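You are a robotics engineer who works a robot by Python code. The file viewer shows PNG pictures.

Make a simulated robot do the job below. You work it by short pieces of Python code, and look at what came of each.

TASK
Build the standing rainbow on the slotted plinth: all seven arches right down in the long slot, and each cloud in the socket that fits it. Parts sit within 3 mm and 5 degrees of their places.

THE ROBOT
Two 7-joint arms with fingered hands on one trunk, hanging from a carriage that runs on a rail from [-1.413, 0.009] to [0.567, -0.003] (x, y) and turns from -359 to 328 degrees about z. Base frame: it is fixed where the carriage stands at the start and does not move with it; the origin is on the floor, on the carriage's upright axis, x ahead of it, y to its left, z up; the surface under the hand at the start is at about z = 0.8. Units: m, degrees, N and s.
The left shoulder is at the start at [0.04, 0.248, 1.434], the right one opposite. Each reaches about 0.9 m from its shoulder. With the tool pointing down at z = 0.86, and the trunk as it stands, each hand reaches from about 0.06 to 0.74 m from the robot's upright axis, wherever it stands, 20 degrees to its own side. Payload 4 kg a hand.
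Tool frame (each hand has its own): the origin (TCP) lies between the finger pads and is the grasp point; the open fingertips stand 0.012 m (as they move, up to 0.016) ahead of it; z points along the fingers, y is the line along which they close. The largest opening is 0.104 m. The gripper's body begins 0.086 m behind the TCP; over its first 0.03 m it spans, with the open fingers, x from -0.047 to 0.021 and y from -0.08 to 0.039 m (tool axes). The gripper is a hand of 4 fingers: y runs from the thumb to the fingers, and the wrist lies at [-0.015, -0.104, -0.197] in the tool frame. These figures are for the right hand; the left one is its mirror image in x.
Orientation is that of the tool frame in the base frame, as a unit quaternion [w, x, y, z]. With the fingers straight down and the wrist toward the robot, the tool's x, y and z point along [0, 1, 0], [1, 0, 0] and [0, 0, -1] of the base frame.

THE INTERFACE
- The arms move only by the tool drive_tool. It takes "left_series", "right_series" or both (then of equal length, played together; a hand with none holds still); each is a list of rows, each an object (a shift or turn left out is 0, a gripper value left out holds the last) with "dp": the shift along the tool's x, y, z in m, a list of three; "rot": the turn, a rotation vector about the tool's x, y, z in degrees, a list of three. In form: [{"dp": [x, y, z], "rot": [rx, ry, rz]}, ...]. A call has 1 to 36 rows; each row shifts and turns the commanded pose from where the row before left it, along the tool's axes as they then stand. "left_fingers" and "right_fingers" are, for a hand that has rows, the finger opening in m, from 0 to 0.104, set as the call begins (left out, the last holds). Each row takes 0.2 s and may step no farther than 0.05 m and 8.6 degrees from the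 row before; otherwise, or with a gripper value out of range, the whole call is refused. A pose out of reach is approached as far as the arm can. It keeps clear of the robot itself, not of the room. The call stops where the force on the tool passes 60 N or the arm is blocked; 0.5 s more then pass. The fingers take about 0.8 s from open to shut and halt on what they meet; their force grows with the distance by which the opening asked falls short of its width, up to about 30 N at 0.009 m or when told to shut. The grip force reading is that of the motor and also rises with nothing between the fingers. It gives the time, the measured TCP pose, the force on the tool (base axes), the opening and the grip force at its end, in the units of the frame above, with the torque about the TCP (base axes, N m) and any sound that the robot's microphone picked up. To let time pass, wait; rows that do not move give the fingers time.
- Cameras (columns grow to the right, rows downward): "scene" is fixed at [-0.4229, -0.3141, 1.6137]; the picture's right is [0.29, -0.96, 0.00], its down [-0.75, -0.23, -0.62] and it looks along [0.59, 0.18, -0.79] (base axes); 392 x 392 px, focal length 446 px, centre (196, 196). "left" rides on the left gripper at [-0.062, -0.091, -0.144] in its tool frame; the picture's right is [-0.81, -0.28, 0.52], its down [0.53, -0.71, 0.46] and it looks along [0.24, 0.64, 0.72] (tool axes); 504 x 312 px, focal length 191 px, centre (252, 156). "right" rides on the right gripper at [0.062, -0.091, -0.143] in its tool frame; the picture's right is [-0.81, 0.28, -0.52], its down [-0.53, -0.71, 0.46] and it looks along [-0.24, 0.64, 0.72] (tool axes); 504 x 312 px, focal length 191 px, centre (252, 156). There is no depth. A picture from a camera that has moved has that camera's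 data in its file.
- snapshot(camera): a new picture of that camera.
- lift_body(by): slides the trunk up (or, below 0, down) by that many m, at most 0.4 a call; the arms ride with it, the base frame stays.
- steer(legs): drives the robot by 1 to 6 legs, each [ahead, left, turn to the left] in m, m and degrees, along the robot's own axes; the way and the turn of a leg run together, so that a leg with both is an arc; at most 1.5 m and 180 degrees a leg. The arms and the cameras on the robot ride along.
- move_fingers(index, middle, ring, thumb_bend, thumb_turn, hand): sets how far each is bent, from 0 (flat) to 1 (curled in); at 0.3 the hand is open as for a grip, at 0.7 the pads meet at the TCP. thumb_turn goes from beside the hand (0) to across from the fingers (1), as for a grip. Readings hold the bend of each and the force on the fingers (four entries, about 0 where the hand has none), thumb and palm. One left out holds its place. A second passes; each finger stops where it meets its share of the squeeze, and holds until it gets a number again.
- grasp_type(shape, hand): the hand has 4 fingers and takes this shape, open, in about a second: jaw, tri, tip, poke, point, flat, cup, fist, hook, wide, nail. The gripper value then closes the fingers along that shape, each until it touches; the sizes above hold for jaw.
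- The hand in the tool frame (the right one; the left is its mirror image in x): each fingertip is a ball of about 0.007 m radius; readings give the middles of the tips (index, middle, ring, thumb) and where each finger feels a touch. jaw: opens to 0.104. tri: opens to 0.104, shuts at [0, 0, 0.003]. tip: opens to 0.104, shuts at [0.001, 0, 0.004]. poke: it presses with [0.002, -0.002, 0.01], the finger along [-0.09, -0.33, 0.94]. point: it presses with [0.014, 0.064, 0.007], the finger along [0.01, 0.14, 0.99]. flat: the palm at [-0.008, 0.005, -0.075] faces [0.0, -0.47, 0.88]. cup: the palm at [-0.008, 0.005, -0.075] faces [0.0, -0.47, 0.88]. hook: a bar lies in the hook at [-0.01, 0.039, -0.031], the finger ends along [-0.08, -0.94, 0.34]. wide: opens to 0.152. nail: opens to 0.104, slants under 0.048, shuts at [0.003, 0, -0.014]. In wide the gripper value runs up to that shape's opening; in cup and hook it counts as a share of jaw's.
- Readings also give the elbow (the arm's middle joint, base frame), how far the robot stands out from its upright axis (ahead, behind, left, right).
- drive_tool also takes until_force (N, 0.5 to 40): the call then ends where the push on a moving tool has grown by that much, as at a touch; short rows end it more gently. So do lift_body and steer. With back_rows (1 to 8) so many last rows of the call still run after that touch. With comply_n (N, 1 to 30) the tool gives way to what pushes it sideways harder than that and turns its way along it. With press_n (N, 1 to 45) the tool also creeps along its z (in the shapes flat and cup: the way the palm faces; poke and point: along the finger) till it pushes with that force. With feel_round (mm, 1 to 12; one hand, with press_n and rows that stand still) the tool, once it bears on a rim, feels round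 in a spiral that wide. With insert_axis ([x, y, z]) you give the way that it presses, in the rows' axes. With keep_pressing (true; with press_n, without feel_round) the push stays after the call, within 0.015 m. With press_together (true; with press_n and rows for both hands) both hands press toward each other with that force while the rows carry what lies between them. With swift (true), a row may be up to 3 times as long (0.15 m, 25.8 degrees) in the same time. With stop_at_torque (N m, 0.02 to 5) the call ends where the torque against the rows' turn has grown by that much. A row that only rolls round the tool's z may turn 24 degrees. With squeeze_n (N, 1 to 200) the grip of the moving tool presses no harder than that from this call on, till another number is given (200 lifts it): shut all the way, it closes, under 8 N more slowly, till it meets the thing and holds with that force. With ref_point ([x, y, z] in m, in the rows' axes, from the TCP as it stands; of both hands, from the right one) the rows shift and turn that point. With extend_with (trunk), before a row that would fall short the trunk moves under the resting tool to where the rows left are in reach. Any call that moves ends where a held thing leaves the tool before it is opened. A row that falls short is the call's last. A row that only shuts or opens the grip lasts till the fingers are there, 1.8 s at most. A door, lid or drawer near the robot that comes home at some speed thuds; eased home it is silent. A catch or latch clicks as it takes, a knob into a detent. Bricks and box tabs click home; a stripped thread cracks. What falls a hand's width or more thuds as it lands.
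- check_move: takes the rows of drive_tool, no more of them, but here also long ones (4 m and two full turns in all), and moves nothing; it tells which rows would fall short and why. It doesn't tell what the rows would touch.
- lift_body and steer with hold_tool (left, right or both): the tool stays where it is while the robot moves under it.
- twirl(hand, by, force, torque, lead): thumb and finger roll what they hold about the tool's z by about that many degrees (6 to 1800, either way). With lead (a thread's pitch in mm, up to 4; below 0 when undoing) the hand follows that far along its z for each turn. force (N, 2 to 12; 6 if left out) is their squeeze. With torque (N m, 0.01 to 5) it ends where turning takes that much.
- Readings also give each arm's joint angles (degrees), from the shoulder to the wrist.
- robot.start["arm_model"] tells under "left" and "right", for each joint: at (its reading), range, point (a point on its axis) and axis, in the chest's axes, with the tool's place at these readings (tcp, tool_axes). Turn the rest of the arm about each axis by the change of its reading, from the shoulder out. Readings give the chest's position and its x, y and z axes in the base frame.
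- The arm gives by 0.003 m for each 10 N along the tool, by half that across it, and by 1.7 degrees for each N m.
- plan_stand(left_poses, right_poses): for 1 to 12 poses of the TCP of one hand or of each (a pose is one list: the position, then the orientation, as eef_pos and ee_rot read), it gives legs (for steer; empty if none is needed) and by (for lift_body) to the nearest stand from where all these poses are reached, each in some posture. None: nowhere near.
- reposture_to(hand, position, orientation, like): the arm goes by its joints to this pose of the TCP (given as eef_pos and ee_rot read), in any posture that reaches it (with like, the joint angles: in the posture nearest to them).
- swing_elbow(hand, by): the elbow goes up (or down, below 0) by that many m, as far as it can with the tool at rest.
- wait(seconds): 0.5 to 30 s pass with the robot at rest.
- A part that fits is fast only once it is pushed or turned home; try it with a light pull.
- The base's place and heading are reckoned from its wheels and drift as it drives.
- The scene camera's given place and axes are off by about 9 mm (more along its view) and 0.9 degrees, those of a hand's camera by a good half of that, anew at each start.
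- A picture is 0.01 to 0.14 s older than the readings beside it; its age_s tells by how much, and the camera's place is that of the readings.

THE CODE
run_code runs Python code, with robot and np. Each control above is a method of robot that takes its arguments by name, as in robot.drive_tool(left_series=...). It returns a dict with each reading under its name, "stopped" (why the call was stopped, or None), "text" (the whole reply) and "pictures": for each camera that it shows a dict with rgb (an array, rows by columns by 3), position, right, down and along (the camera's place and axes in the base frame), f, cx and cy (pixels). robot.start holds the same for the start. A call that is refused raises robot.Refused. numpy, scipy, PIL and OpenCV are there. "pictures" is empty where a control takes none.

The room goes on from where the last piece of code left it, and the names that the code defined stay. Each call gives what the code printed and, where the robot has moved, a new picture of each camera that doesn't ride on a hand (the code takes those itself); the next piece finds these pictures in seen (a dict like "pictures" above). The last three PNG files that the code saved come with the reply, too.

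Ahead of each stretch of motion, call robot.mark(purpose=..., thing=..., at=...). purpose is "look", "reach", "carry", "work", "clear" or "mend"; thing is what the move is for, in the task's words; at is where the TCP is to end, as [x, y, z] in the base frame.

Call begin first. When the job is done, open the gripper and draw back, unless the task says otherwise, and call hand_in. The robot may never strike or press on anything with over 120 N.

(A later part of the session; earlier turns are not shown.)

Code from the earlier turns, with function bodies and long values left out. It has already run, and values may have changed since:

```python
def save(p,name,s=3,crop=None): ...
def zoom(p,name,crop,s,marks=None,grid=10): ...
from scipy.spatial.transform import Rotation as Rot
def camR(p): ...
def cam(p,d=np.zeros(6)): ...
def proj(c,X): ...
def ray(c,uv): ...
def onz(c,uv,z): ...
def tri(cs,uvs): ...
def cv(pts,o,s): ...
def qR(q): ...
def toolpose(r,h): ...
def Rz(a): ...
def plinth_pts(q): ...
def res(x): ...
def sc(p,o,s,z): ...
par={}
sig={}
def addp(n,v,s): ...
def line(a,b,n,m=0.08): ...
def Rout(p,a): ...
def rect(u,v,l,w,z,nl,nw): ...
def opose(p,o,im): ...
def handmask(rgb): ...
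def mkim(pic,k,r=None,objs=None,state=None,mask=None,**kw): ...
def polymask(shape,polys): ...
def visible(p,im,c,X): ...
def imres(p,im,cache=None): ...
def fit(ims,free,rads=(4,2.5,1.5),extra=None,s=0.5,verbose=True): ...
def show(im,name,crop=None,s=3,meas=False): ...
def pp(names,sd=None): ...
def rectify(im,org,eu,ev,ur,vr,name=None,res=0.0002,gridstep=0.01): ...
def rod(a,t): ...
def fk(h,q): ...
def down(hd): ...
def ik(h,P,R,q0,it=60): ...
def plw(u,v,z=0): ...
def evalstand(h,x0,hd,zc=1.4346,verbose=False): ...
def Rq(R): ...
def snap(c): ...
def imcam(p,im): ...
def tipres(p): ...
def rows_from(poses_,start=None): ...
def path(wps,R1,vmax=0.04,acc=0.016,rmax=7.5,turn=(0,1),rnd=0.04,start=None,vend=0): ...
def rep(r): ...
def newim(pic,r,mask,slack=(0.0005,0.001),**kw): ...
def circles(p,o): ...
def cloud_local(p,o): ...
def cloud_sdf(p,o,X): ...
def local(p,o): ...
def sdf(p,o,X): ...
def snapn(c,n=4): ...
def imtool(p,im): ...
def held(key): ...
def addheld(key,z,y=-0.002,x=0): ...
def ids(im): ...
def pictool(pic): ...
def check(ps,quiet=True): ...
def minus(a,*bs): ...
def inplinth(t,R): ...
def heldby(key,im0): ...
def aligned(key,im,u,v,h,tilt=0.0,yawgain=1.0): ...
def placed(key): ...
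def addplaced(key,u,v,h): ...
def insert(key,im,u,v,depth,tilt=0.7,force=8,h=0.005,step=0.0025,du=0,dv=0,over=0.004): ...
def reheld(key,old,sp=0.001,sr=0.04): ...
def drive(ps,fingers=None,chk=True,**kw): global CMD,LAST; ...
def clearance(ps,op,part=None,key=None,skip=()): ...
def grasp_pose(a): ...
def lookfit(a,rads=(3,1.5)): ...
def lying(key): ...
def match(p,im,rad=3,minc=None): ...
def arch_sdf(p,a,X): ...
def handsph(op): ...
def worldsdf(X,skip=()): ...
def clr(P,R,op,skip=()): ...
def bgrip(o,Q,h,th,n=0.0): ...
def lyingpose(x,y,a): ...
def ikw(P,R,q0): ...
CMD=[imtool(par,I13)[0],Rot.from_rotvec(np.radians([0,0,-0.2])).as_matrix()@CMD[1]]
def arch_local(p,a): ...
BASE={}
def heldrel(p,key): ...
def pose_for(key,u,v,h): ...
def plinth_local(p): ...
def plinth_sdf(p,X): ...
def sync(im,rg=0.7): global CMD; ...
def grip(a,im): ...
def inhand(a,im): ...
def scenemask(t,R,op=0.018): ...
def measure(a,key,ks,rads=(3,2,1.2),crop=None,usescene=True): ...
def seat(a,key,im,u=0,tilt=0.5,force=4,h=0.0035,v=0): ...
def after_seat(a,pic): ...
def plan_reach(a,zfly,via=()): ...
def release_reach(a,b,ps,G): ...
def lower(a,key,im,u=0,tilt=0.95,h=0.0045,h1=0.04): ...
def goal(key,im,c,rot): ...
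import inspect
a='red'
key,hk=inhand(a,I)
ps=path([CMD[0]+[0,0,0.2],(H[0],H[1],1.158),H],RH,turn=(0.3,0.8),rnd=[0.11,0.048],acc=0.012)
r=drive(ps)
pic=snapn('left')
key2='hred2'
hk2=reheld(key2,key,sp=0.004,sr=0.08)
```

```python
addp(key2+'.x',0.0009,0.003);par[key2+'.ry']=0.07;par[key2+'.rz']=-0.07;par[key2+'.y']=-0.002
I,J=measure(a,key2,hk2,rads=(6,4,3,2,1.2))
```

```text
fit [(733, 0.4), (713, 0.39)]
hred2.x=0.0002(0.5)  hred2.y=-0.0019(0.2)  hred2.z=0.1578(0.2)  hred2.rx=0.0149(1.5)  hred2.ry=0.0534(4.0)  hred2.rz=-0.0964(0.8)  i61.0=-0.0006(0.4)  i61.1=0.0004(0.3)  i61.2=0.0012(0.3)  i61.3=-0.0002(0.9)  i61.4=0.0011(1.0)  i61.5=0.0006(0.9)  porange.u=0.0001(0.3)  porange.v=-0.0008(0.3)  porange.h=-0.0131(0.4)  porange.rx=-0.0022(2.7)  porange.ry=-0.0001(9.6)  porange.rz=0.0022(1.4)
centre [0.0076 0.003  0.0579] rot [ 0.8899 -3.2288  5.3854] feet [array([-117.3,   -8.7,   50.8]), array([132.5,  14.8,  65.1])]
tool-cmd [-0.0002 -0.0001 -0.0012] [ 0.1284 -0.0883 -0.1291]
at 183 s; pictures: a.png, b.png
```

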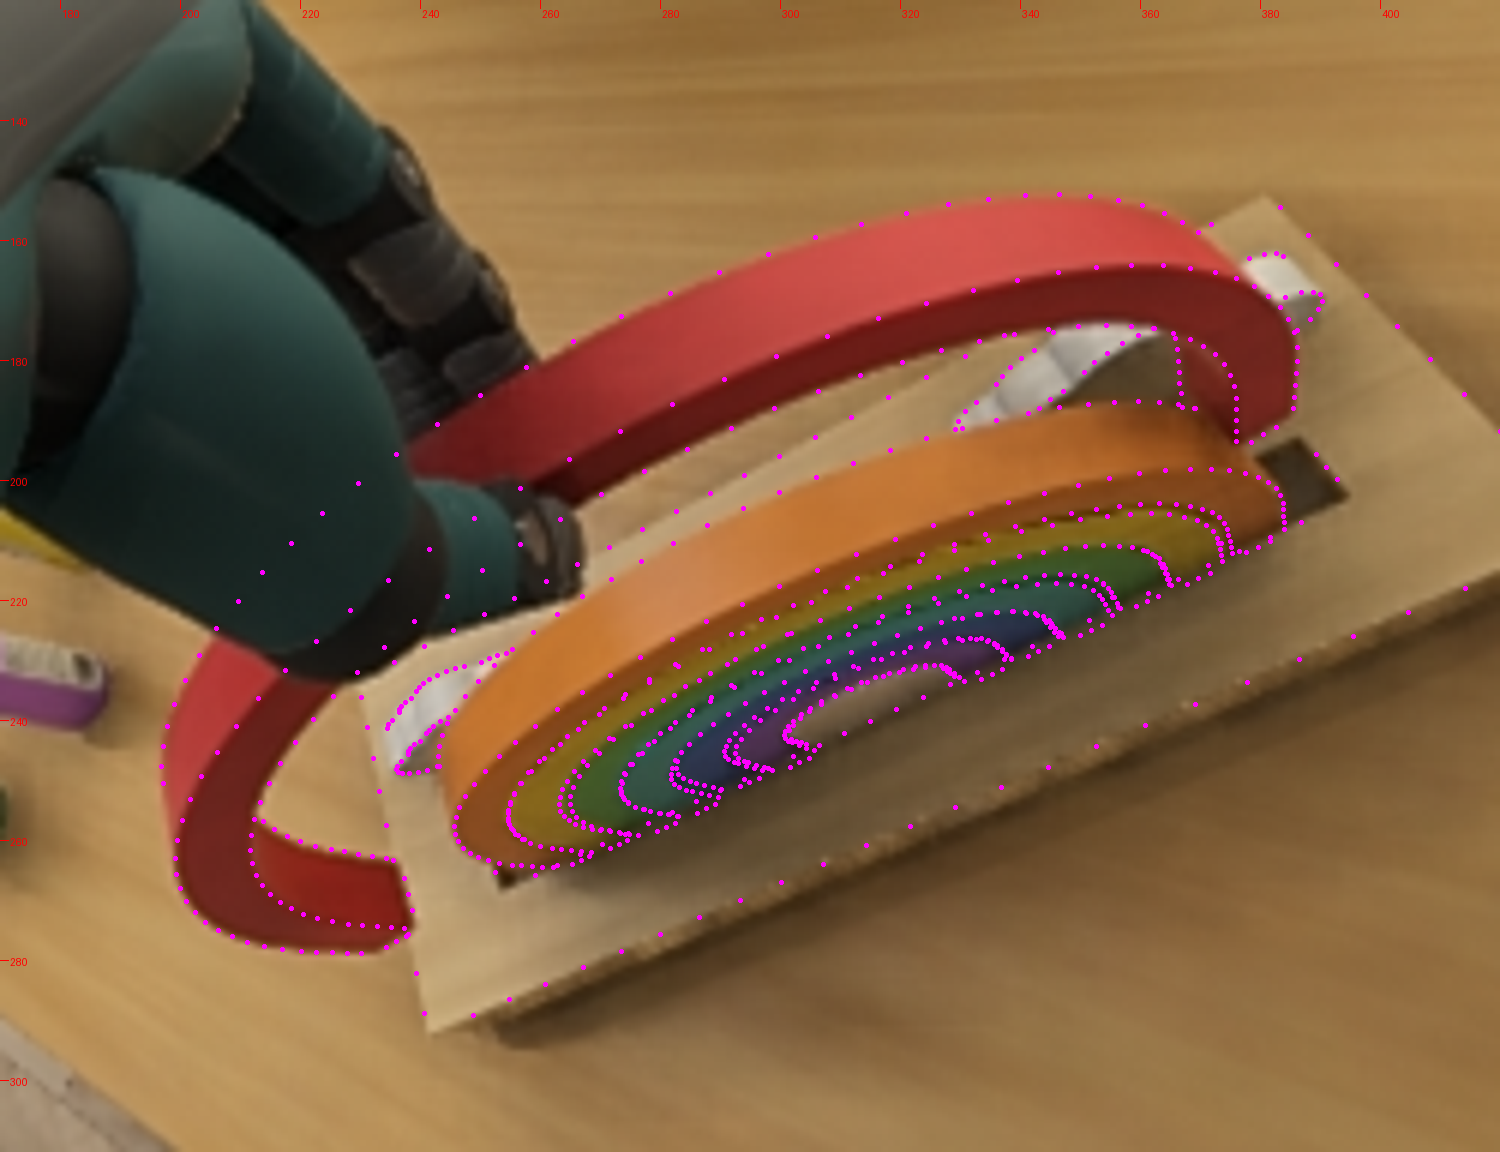

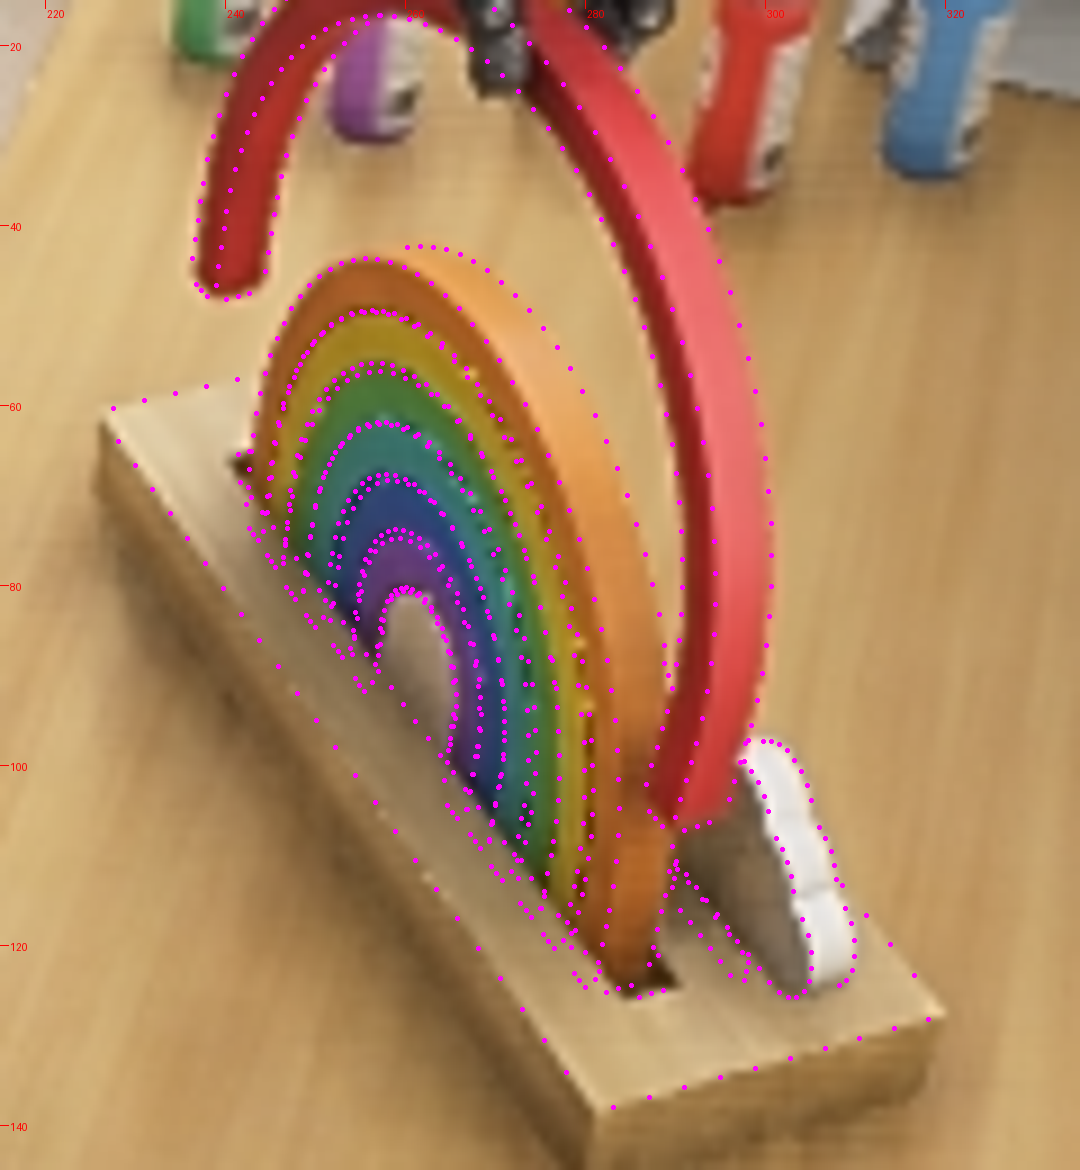

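```python
key,hk=key2,hk2
A0,RA=aligned(key,I,0.0,0,0.05,tilt=0.98);A,RA=aligned(key,I,0.0,0,0.0055,tilt=0.98)
rv=Rot.from_matrix(CMD[1].T@RA).as_rotvec()
ps=[(CMD[0]+(A0-CMD[0])*[f,f,g],CMD[1]@Rot.from_rotvec(f*rv).as_matrix()) for f,g in((.15,0.03),(.45,.2),(.8,.55),(1,1))]
ps+=[(A0+(A-A0)*k/9,RA) for k in range(1,10)]
print(clearance(ps,0.018,a,key))
r=drive(ps,until_force=4)
print(r['left_fingertips'],r.get('left_touch'))
```

```text
['0orange', '2orange', '4orange', '6orange', '5orange', '4orange', '3orange', '2orange', '2orange', '1orange', '1orange', '1orange', '1orange']
t 185.9 stop None pos [ 0.5584 -0.2392  0.9961] err mm [-1.3 -0.2 -2.5] rot err [ 0.36 -0.04  0.11] F [-0.6, -0.2, 0.0] M [-0.01, -0.03, 0.0] w 0.0072 g 22.2 [13.9, 8.3, 0.1, 0.1, 22.7, 0.1]
["left joints allow a turn about the tool's z of: [120.0, -190.0]"]
[[-0.0054, 0.0102, 0.0047], [0.0089, 0.0103, 0.0037], [0.0248, -0.0037, -0.066], [0.0007, -0.0159, 0.0025]] [[-0.0044, 0.0062, 0.0054], [0.0091, 0.0058, 0.0035], None, [0.001, -0.0121, 0.0039]]
at 186 s; pictures: scene
```

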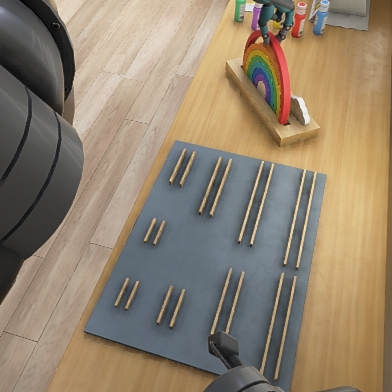

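```python
I,J=measure(a,key,hk,rads=(4,3,2,1.2))
```

```text
fit [(630, 0.49), (626, 0.47)]
hred2.x=0.0049(0.8)  hred2.y=-0.0017(0.2)  hred2.z=0.1583(0.3)  hred2.rx=0.0482(2.0)  hred2.ry=0.0262(5.7)  hred2.rz=-0.0381(1.4)  i62.0=-0.0035(0.4)  i62.1=-0.0007(0.3)  i62.2=0.0012(0.3)  i62.3=-0.0007(1.0)  i62.4=0.0055(1.2)  i62.5=-0.0049(1.0)  porange.u=0.0000(0.3)  porange.v=-0.0003(0.3)  porange.h=-0.0132(0.4)  porange.rx=0.0044(3.0)  porange.ry=-0.0013(9.5)  porange.rz=0.0019(1.5)
centre [0.0003 0.006  0.0051] rot [ 2.2197  1.7752 -3.1694] feet [array([-125.1,   12.9,    9.2]), array([125.8,  -0.8,   1.1])]
tool-cmd [-0.0001  0.0003 -0.0012] [0.1525 0.3832 0.0952]
at 186 s; pictures: a.png, b.png
```

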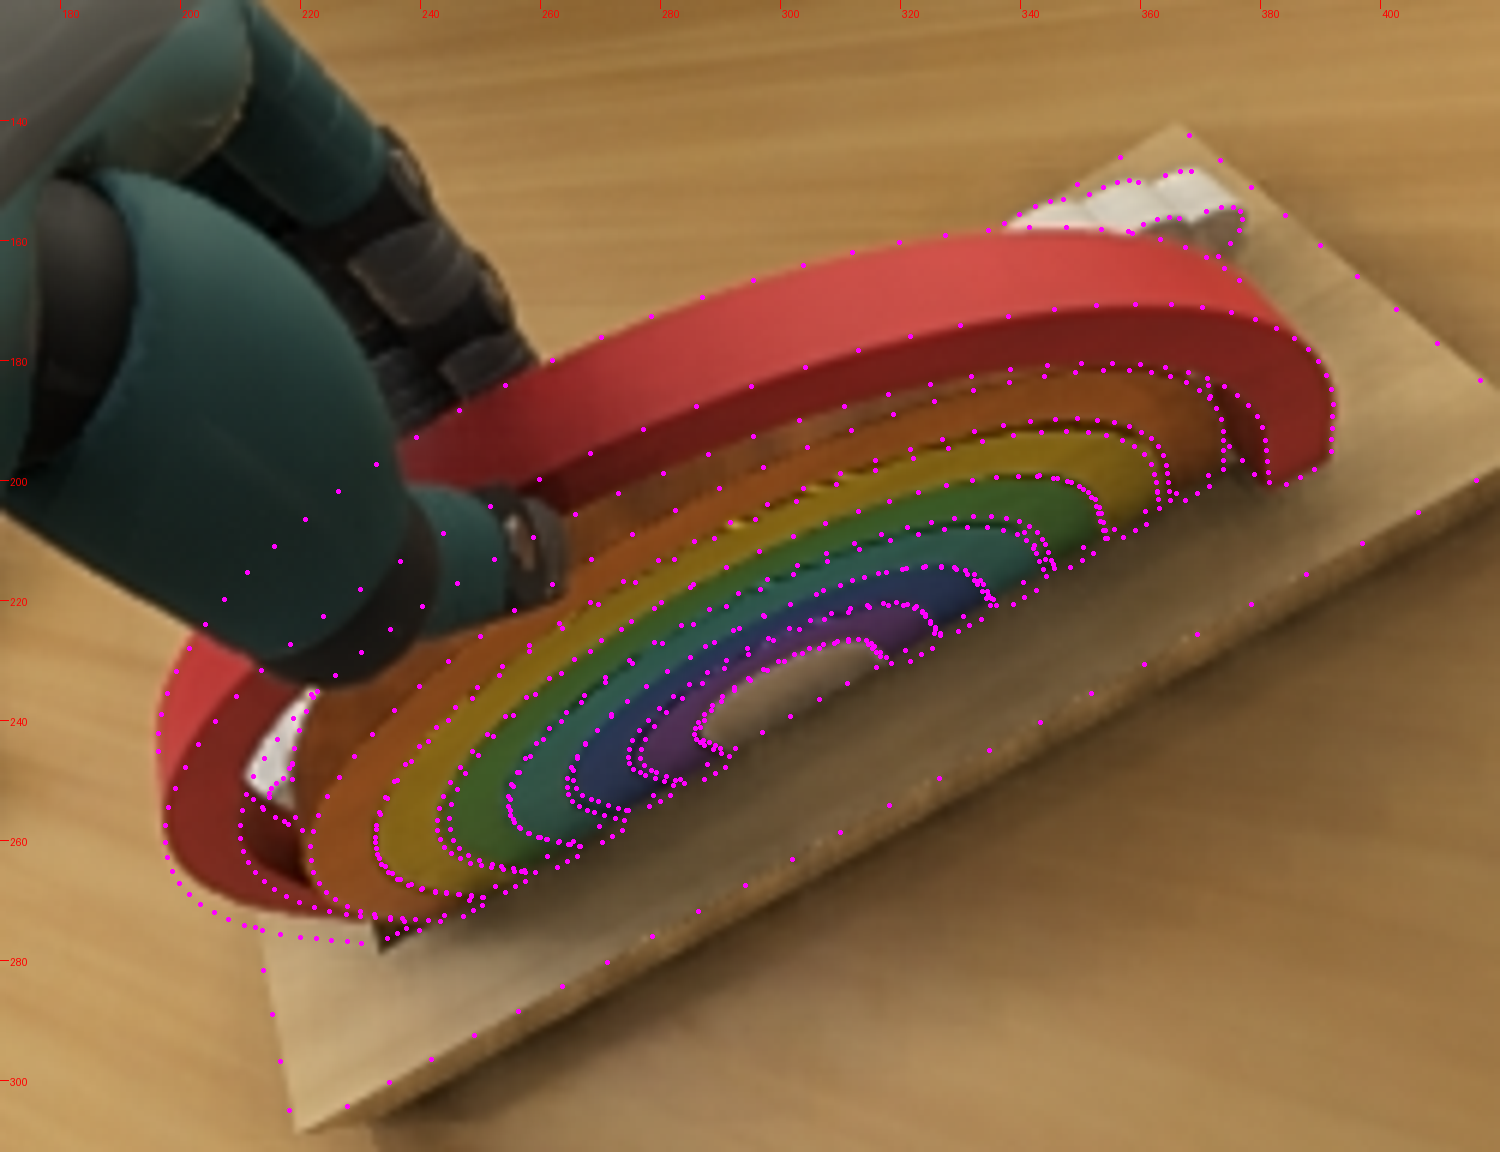

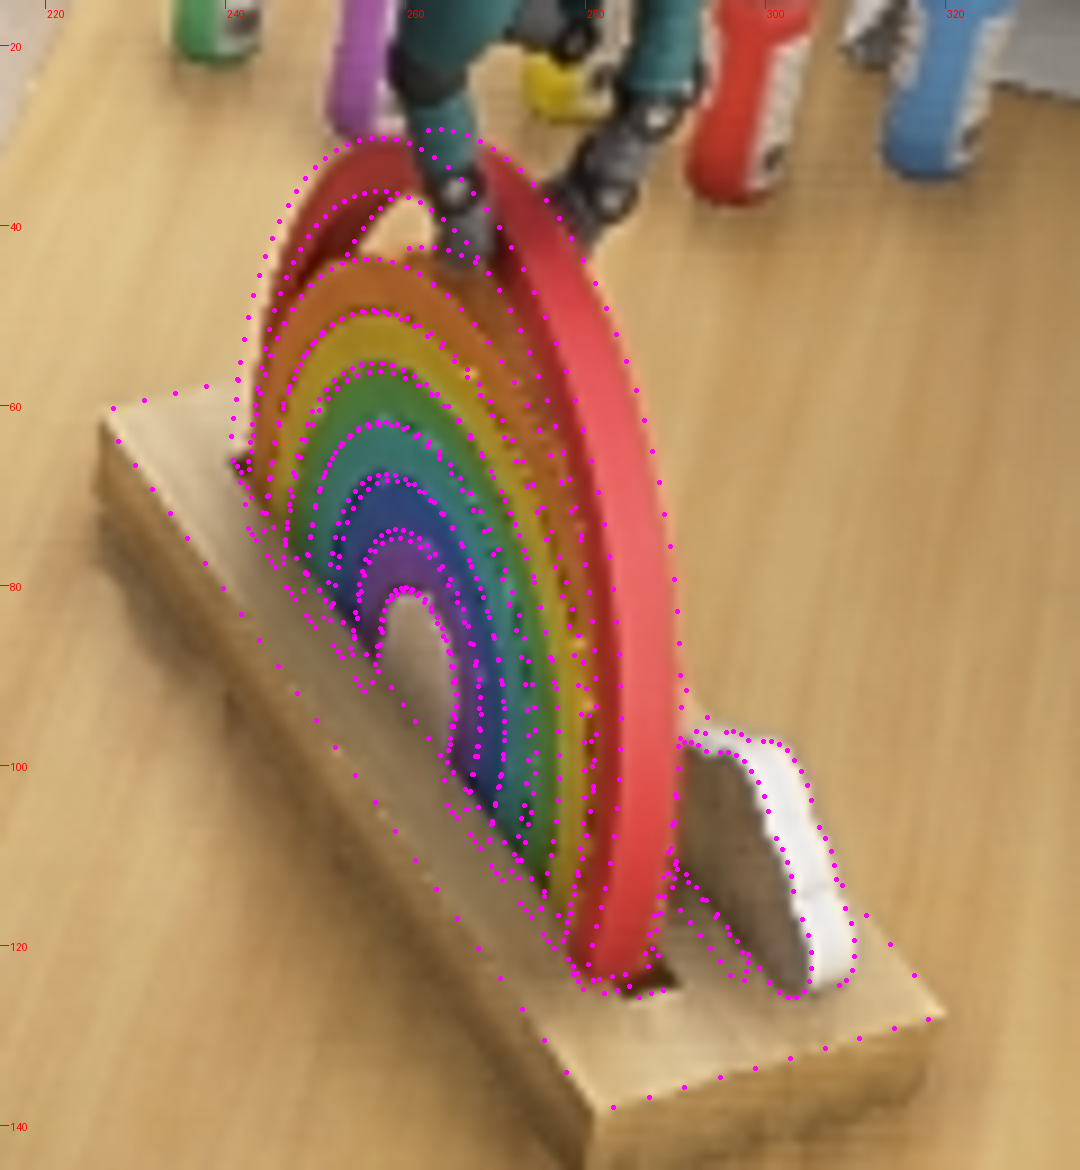

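```python
par[key+'.x']=0.0005;par[key+'.ry']=0.05;par[key+'.rz']=-0.015;par[key+'.rx']=0.018
I,J=measure(a,key,hk,rads=(4,3,2,1.2))
```

```text
fit [(675, 0.46), (634, 0.44)]
hred2.x=0.0033(0.7)  hred2.y=-0.0012(0.2)  hred2.z=0.1580(0.2)  hred2.rx=0.0343(1.7)  hred2.ry=0.0348(5.2)  hred2.rz=-0.0196(0.8)  i63.0=-0.0034(0.4)  i63.1=-0.0007(0.3)  i63.2=0.0011(0.3)  i63.3=-0.0006(1.0)  i63.4=0.0051(1.1)  i63.5=-0.0046(0.9)  porange.u=0.0001(0.3)  porange.v=-0.0006(0.3)  porange.h=-0.0133(0.4)  porange.rx=0.0029(3.0)  porange.ry=-0.0011(9.5)  porange.rz=0.0029(1.5)
centre [0.     0.0032 0.0054] rot [ 1.3624  1.2945 -4.2136] feet [array([-125.3,   12.4,    8.4]), array([125.3,  -6. ,   2.5])]
tool-cmd [-0.0002  0.0003 -0.0011] [0.1559 0.3532 0.0895]
at 186 s; pictures: a.png, b.png
```

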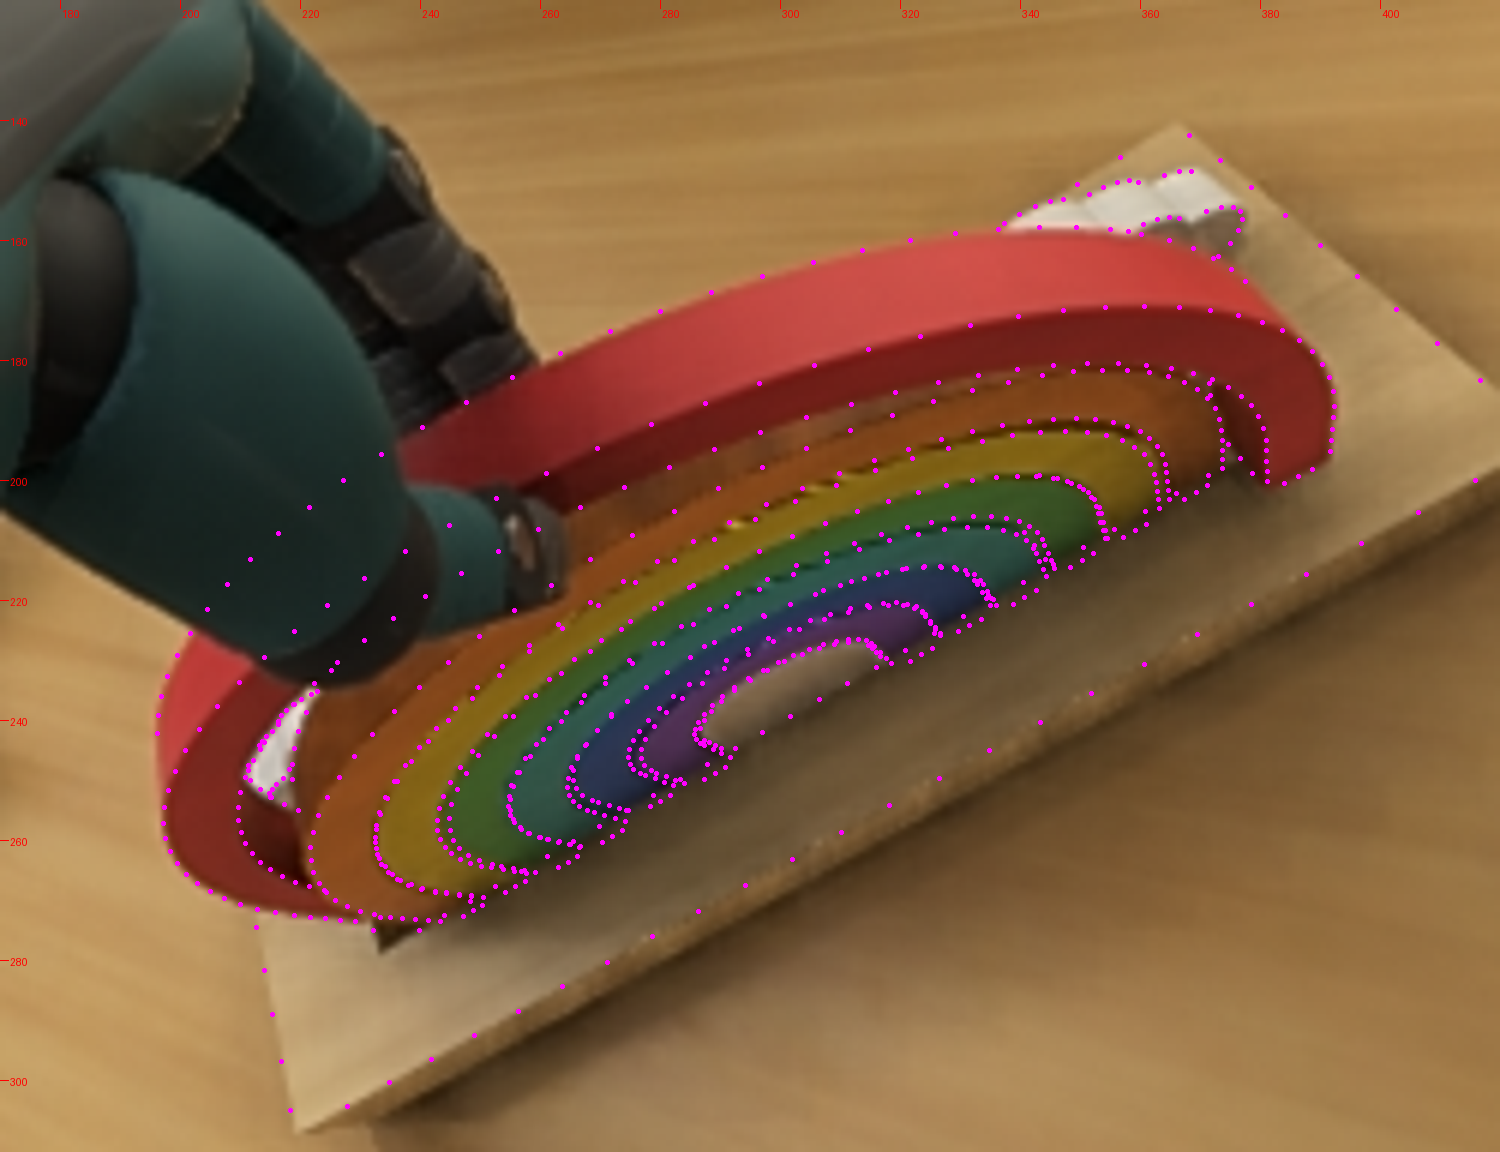

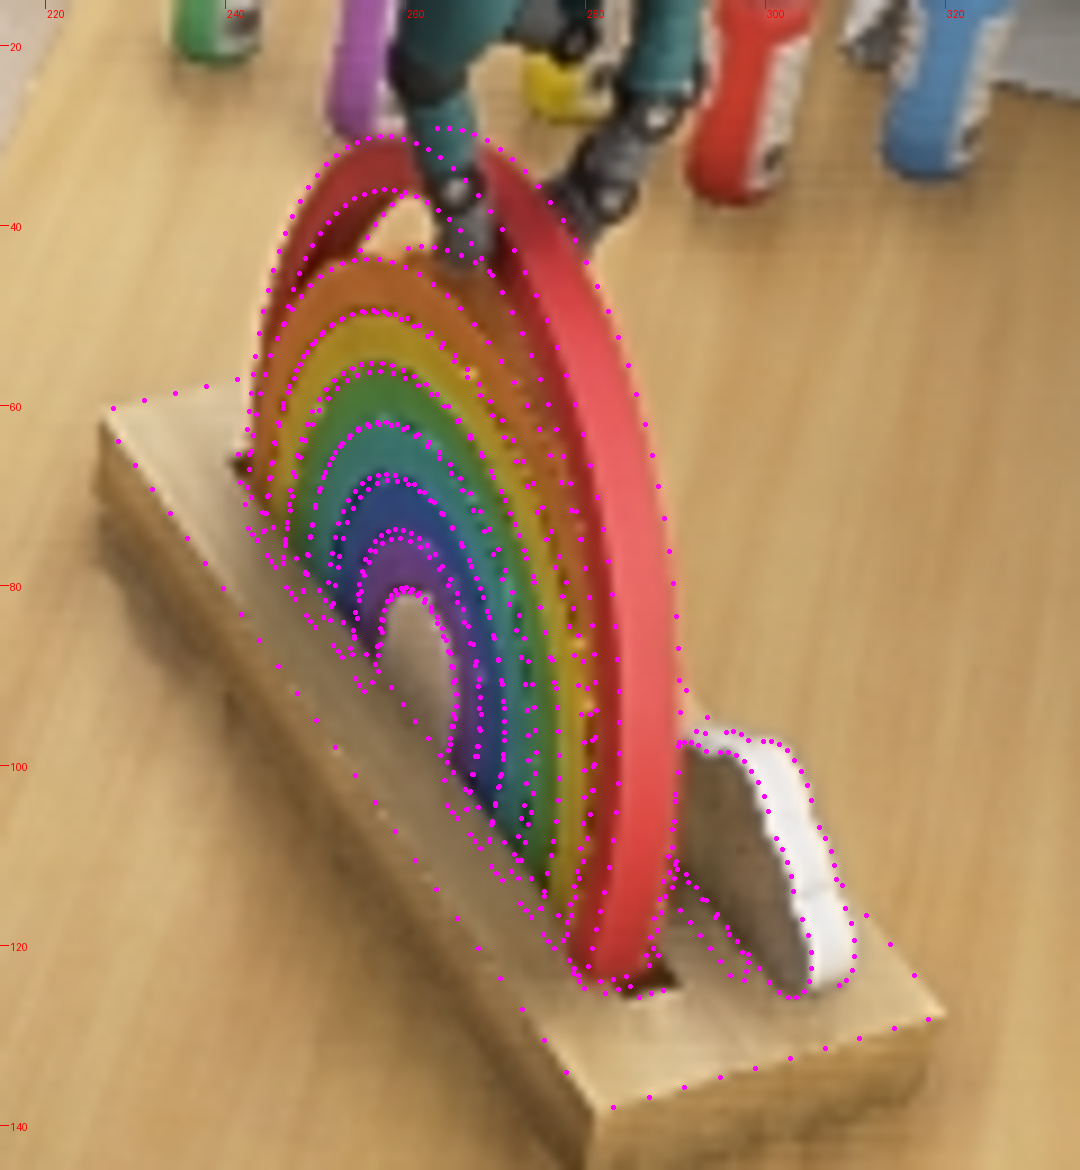

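```python
t_,R_=held(key)(par,I);p_,e_=inplinth(t_,R_)
A,RA=goal(key,I,(0,0,0.005),(0.0,0.5,0))
rv=Rot.from_matrix(CMD[1].T@RA).as_rotvec()
ps=[(CMD[0]+(A-CMD[0])*f,CMD[1]@Rot.from_rotvec(f*rv).as_matrix()) for f in (.15,.45,.8,1)]
print(A-CMD[0],np.degrees(rv))
r=drive(ps,until_force=4)
print(r['left_fingertips'],r.get('left_touch'))
```

```text
[-0.0018 -0.0008 -0.0004] [-1.4848  0.972  -4.1342]
t 187.2 stop None pos [ 0.5565 -0.2392  0.9967] err mm [-1.4  0.6 -1.5] rot err [0.1  0.15 0.1 ] F [0.4, 0.1, -1.3] M [0.03, -0.01, 0.03] w 0.0069 g 22.5 [13.4, 9.8, 0.0, 0.0, 23.3, 0.0]
["left joints allow a turn about the tool's z of: [160.0, -190.0]"]
[[-0.0074, 0.0082, 0.0044], [0.0096, 0.0117, 0.004], [0.0248, -0.0037, -0.066], [0.0039, -0.0173, 0.0028]] [[-0.007, 0.0034, 0.003], [0.0086, 0.007, 0.004], None, [0.0031, -0.0117, 0.0022]]
at 187 s; pictures: scene
```

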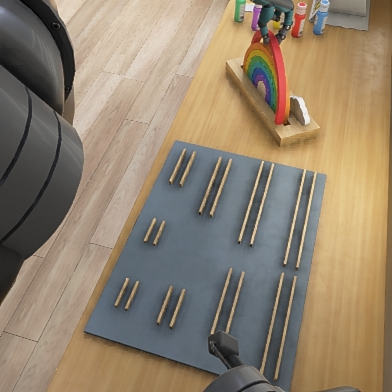

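```python
I,J=measure(a,key,hk,rads=(4,3,2,1.2))
```

```text
fit [(547, 0.46), (536, 0.48)]
hred2.x=-0.0007(1.6)  hred2.y=0.0014(0.4)  hred2.z=0.1621(0.4)  hred2.rx=0.0423(3.9)  hred2.ry=0.0654(11.9)  hred2.rz=0.0025(1.8)  i64.0=-0.0013(0.4)  i64.1=0.0001(0.3)  i64.2=0.0002(0.3)  i64.3=-0.0009(1.0)  i64.4=-0.0004(1.2)  i64.5=-0.0005(1.0)  porange.u=0.0011(0.3)  porange.v=0.0004(0.3)  porange.h=-0.0143(0.4)  porange.rx=0.0103(3.3)  porange.ry=0.0038(9.6)  porange.rz=-0.0074(1.6)
centre [ 0.0018 -0.0014  0.0017] rot [ 0.3214 -1.5168 -1.1567] feet [array([-123.8,    1.1,   -1.6]), array([127.4,  -4. ,   5. ])]
tool-cmd [-0.0002  0.0006 -0.0003] [0.1894 0.1082 0.18  ]
at 188 s; pictures: a.png, b.png
```

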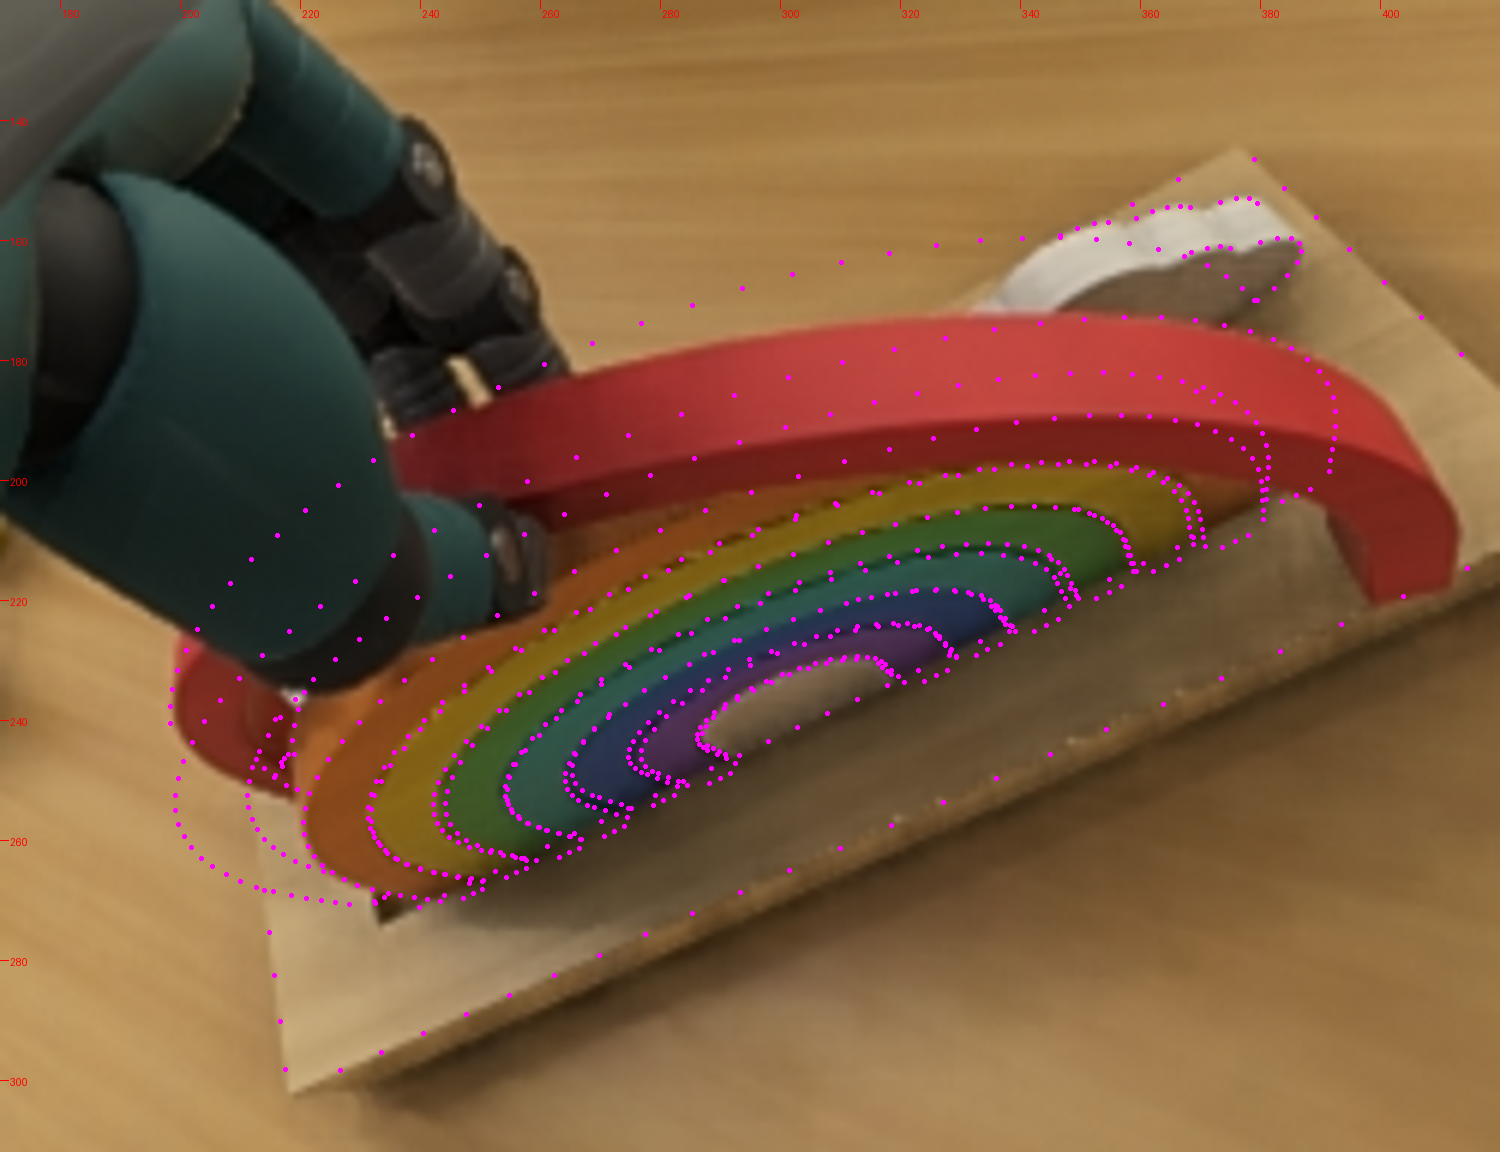

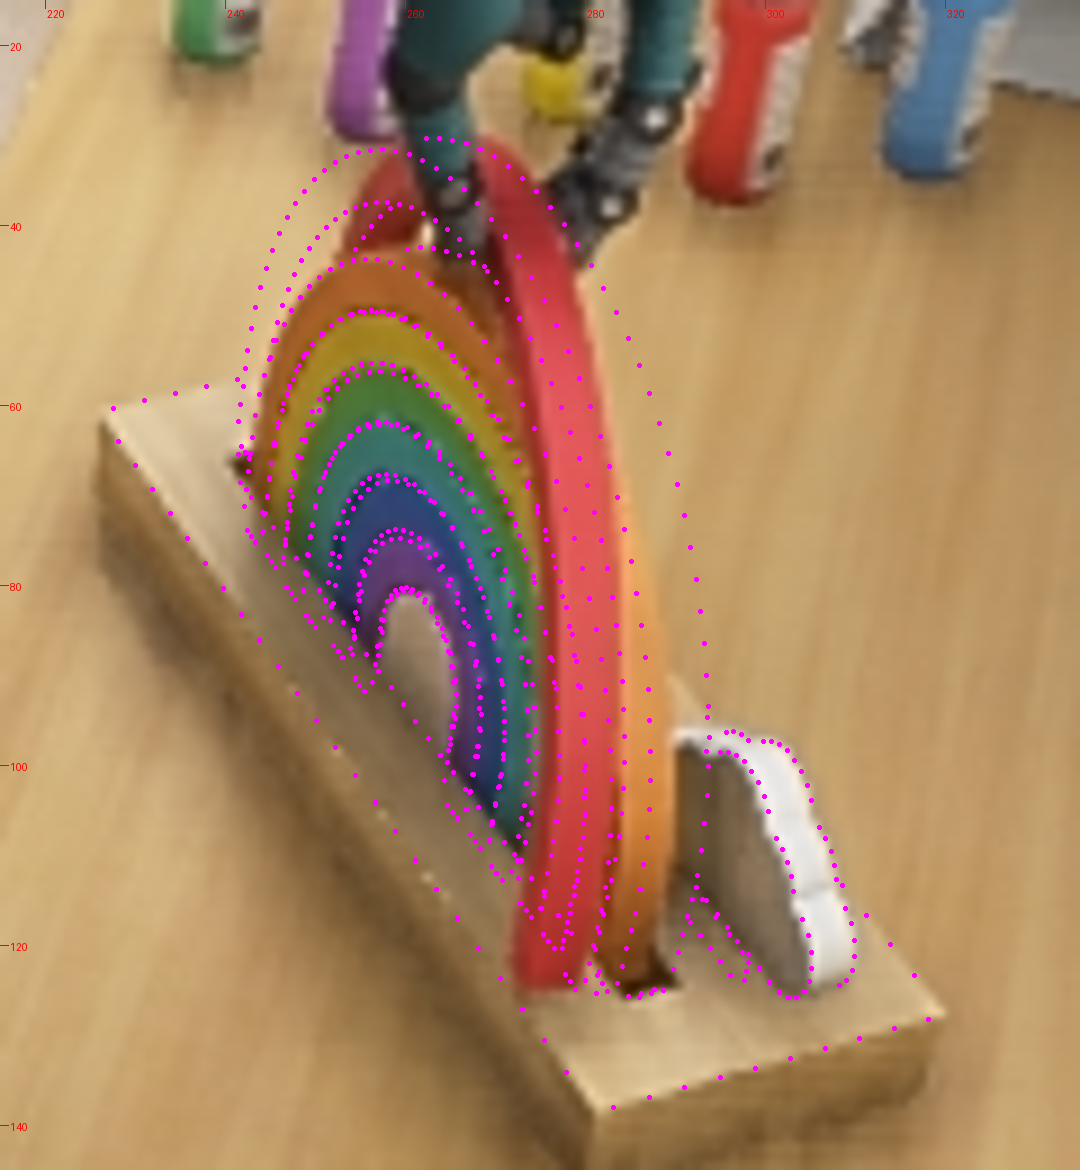

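```python
for o in ['porange']:
    par[o+'.u']=0.0001;par[o+'.v']=-0.0004;par[o+'.h']=-0.0133;par[o+'.rx']=0.002;par[o+'.ry']=0;par[o+'.rz']=0.002
key3='hred3';hk3=reheld(key3,key,sp=0.003,sr=0.15);BASE[key3]=BASE[key]
addp(key3+'.x',0.002,0.003);addp(key3+'.y',-0.002,0.003);addp(key3+'.z',0.158,0.002)
par[key3+'.rx']=0.035;par[key3+'.ry']=0.035;par[key3+'.rz']=0.22
I,J=measure(a,key3,hk3,rads=(6,4,3,2,1.2))
zoom(I['pic'],'c.png',(150,100,430,312),5)
```

```text
fit [(619, 0.45), (583, 0.45)]
hred3.x=0.0030(0.8)  hred3.y=-0.0021(0.2)  hred3.z=0.1578(0.3)  hred3.rx=0.0591(2.2)  hred3.ry=-0.0019(5.5)  hred3.rz=0.1978(1.2)  i65.0=-0.0016(0.4)  i65.1=0.0005(0.3)  i65.2=0.0003(0.3)  i65.3=-0.0001(1.0)  i65.4=0.0001(1.1)  i65.5=-0.0020(0.9)  porange.u=0.0011(0.3)  porange.v=-0.0001(0.3)  porange.h=-0.0143(0.4)  porange.rx=0.0058(3.4)  porange.ry=0.0043(9.6)  porange.rz=-0.0046(1.7)
centre [-0.0039  0.004   0.0059] rot [  1.071    2.2447 -12.3979] feet [array([-126.6,   31. ,   11.1]), array([118.8, -22.9,   0.8])]
tool-cmd [-0.      0.0008 -0.0004] [0.1052 0.1579 0.2014]
at 188 s; pictures: a.png, b.png, c.png
```

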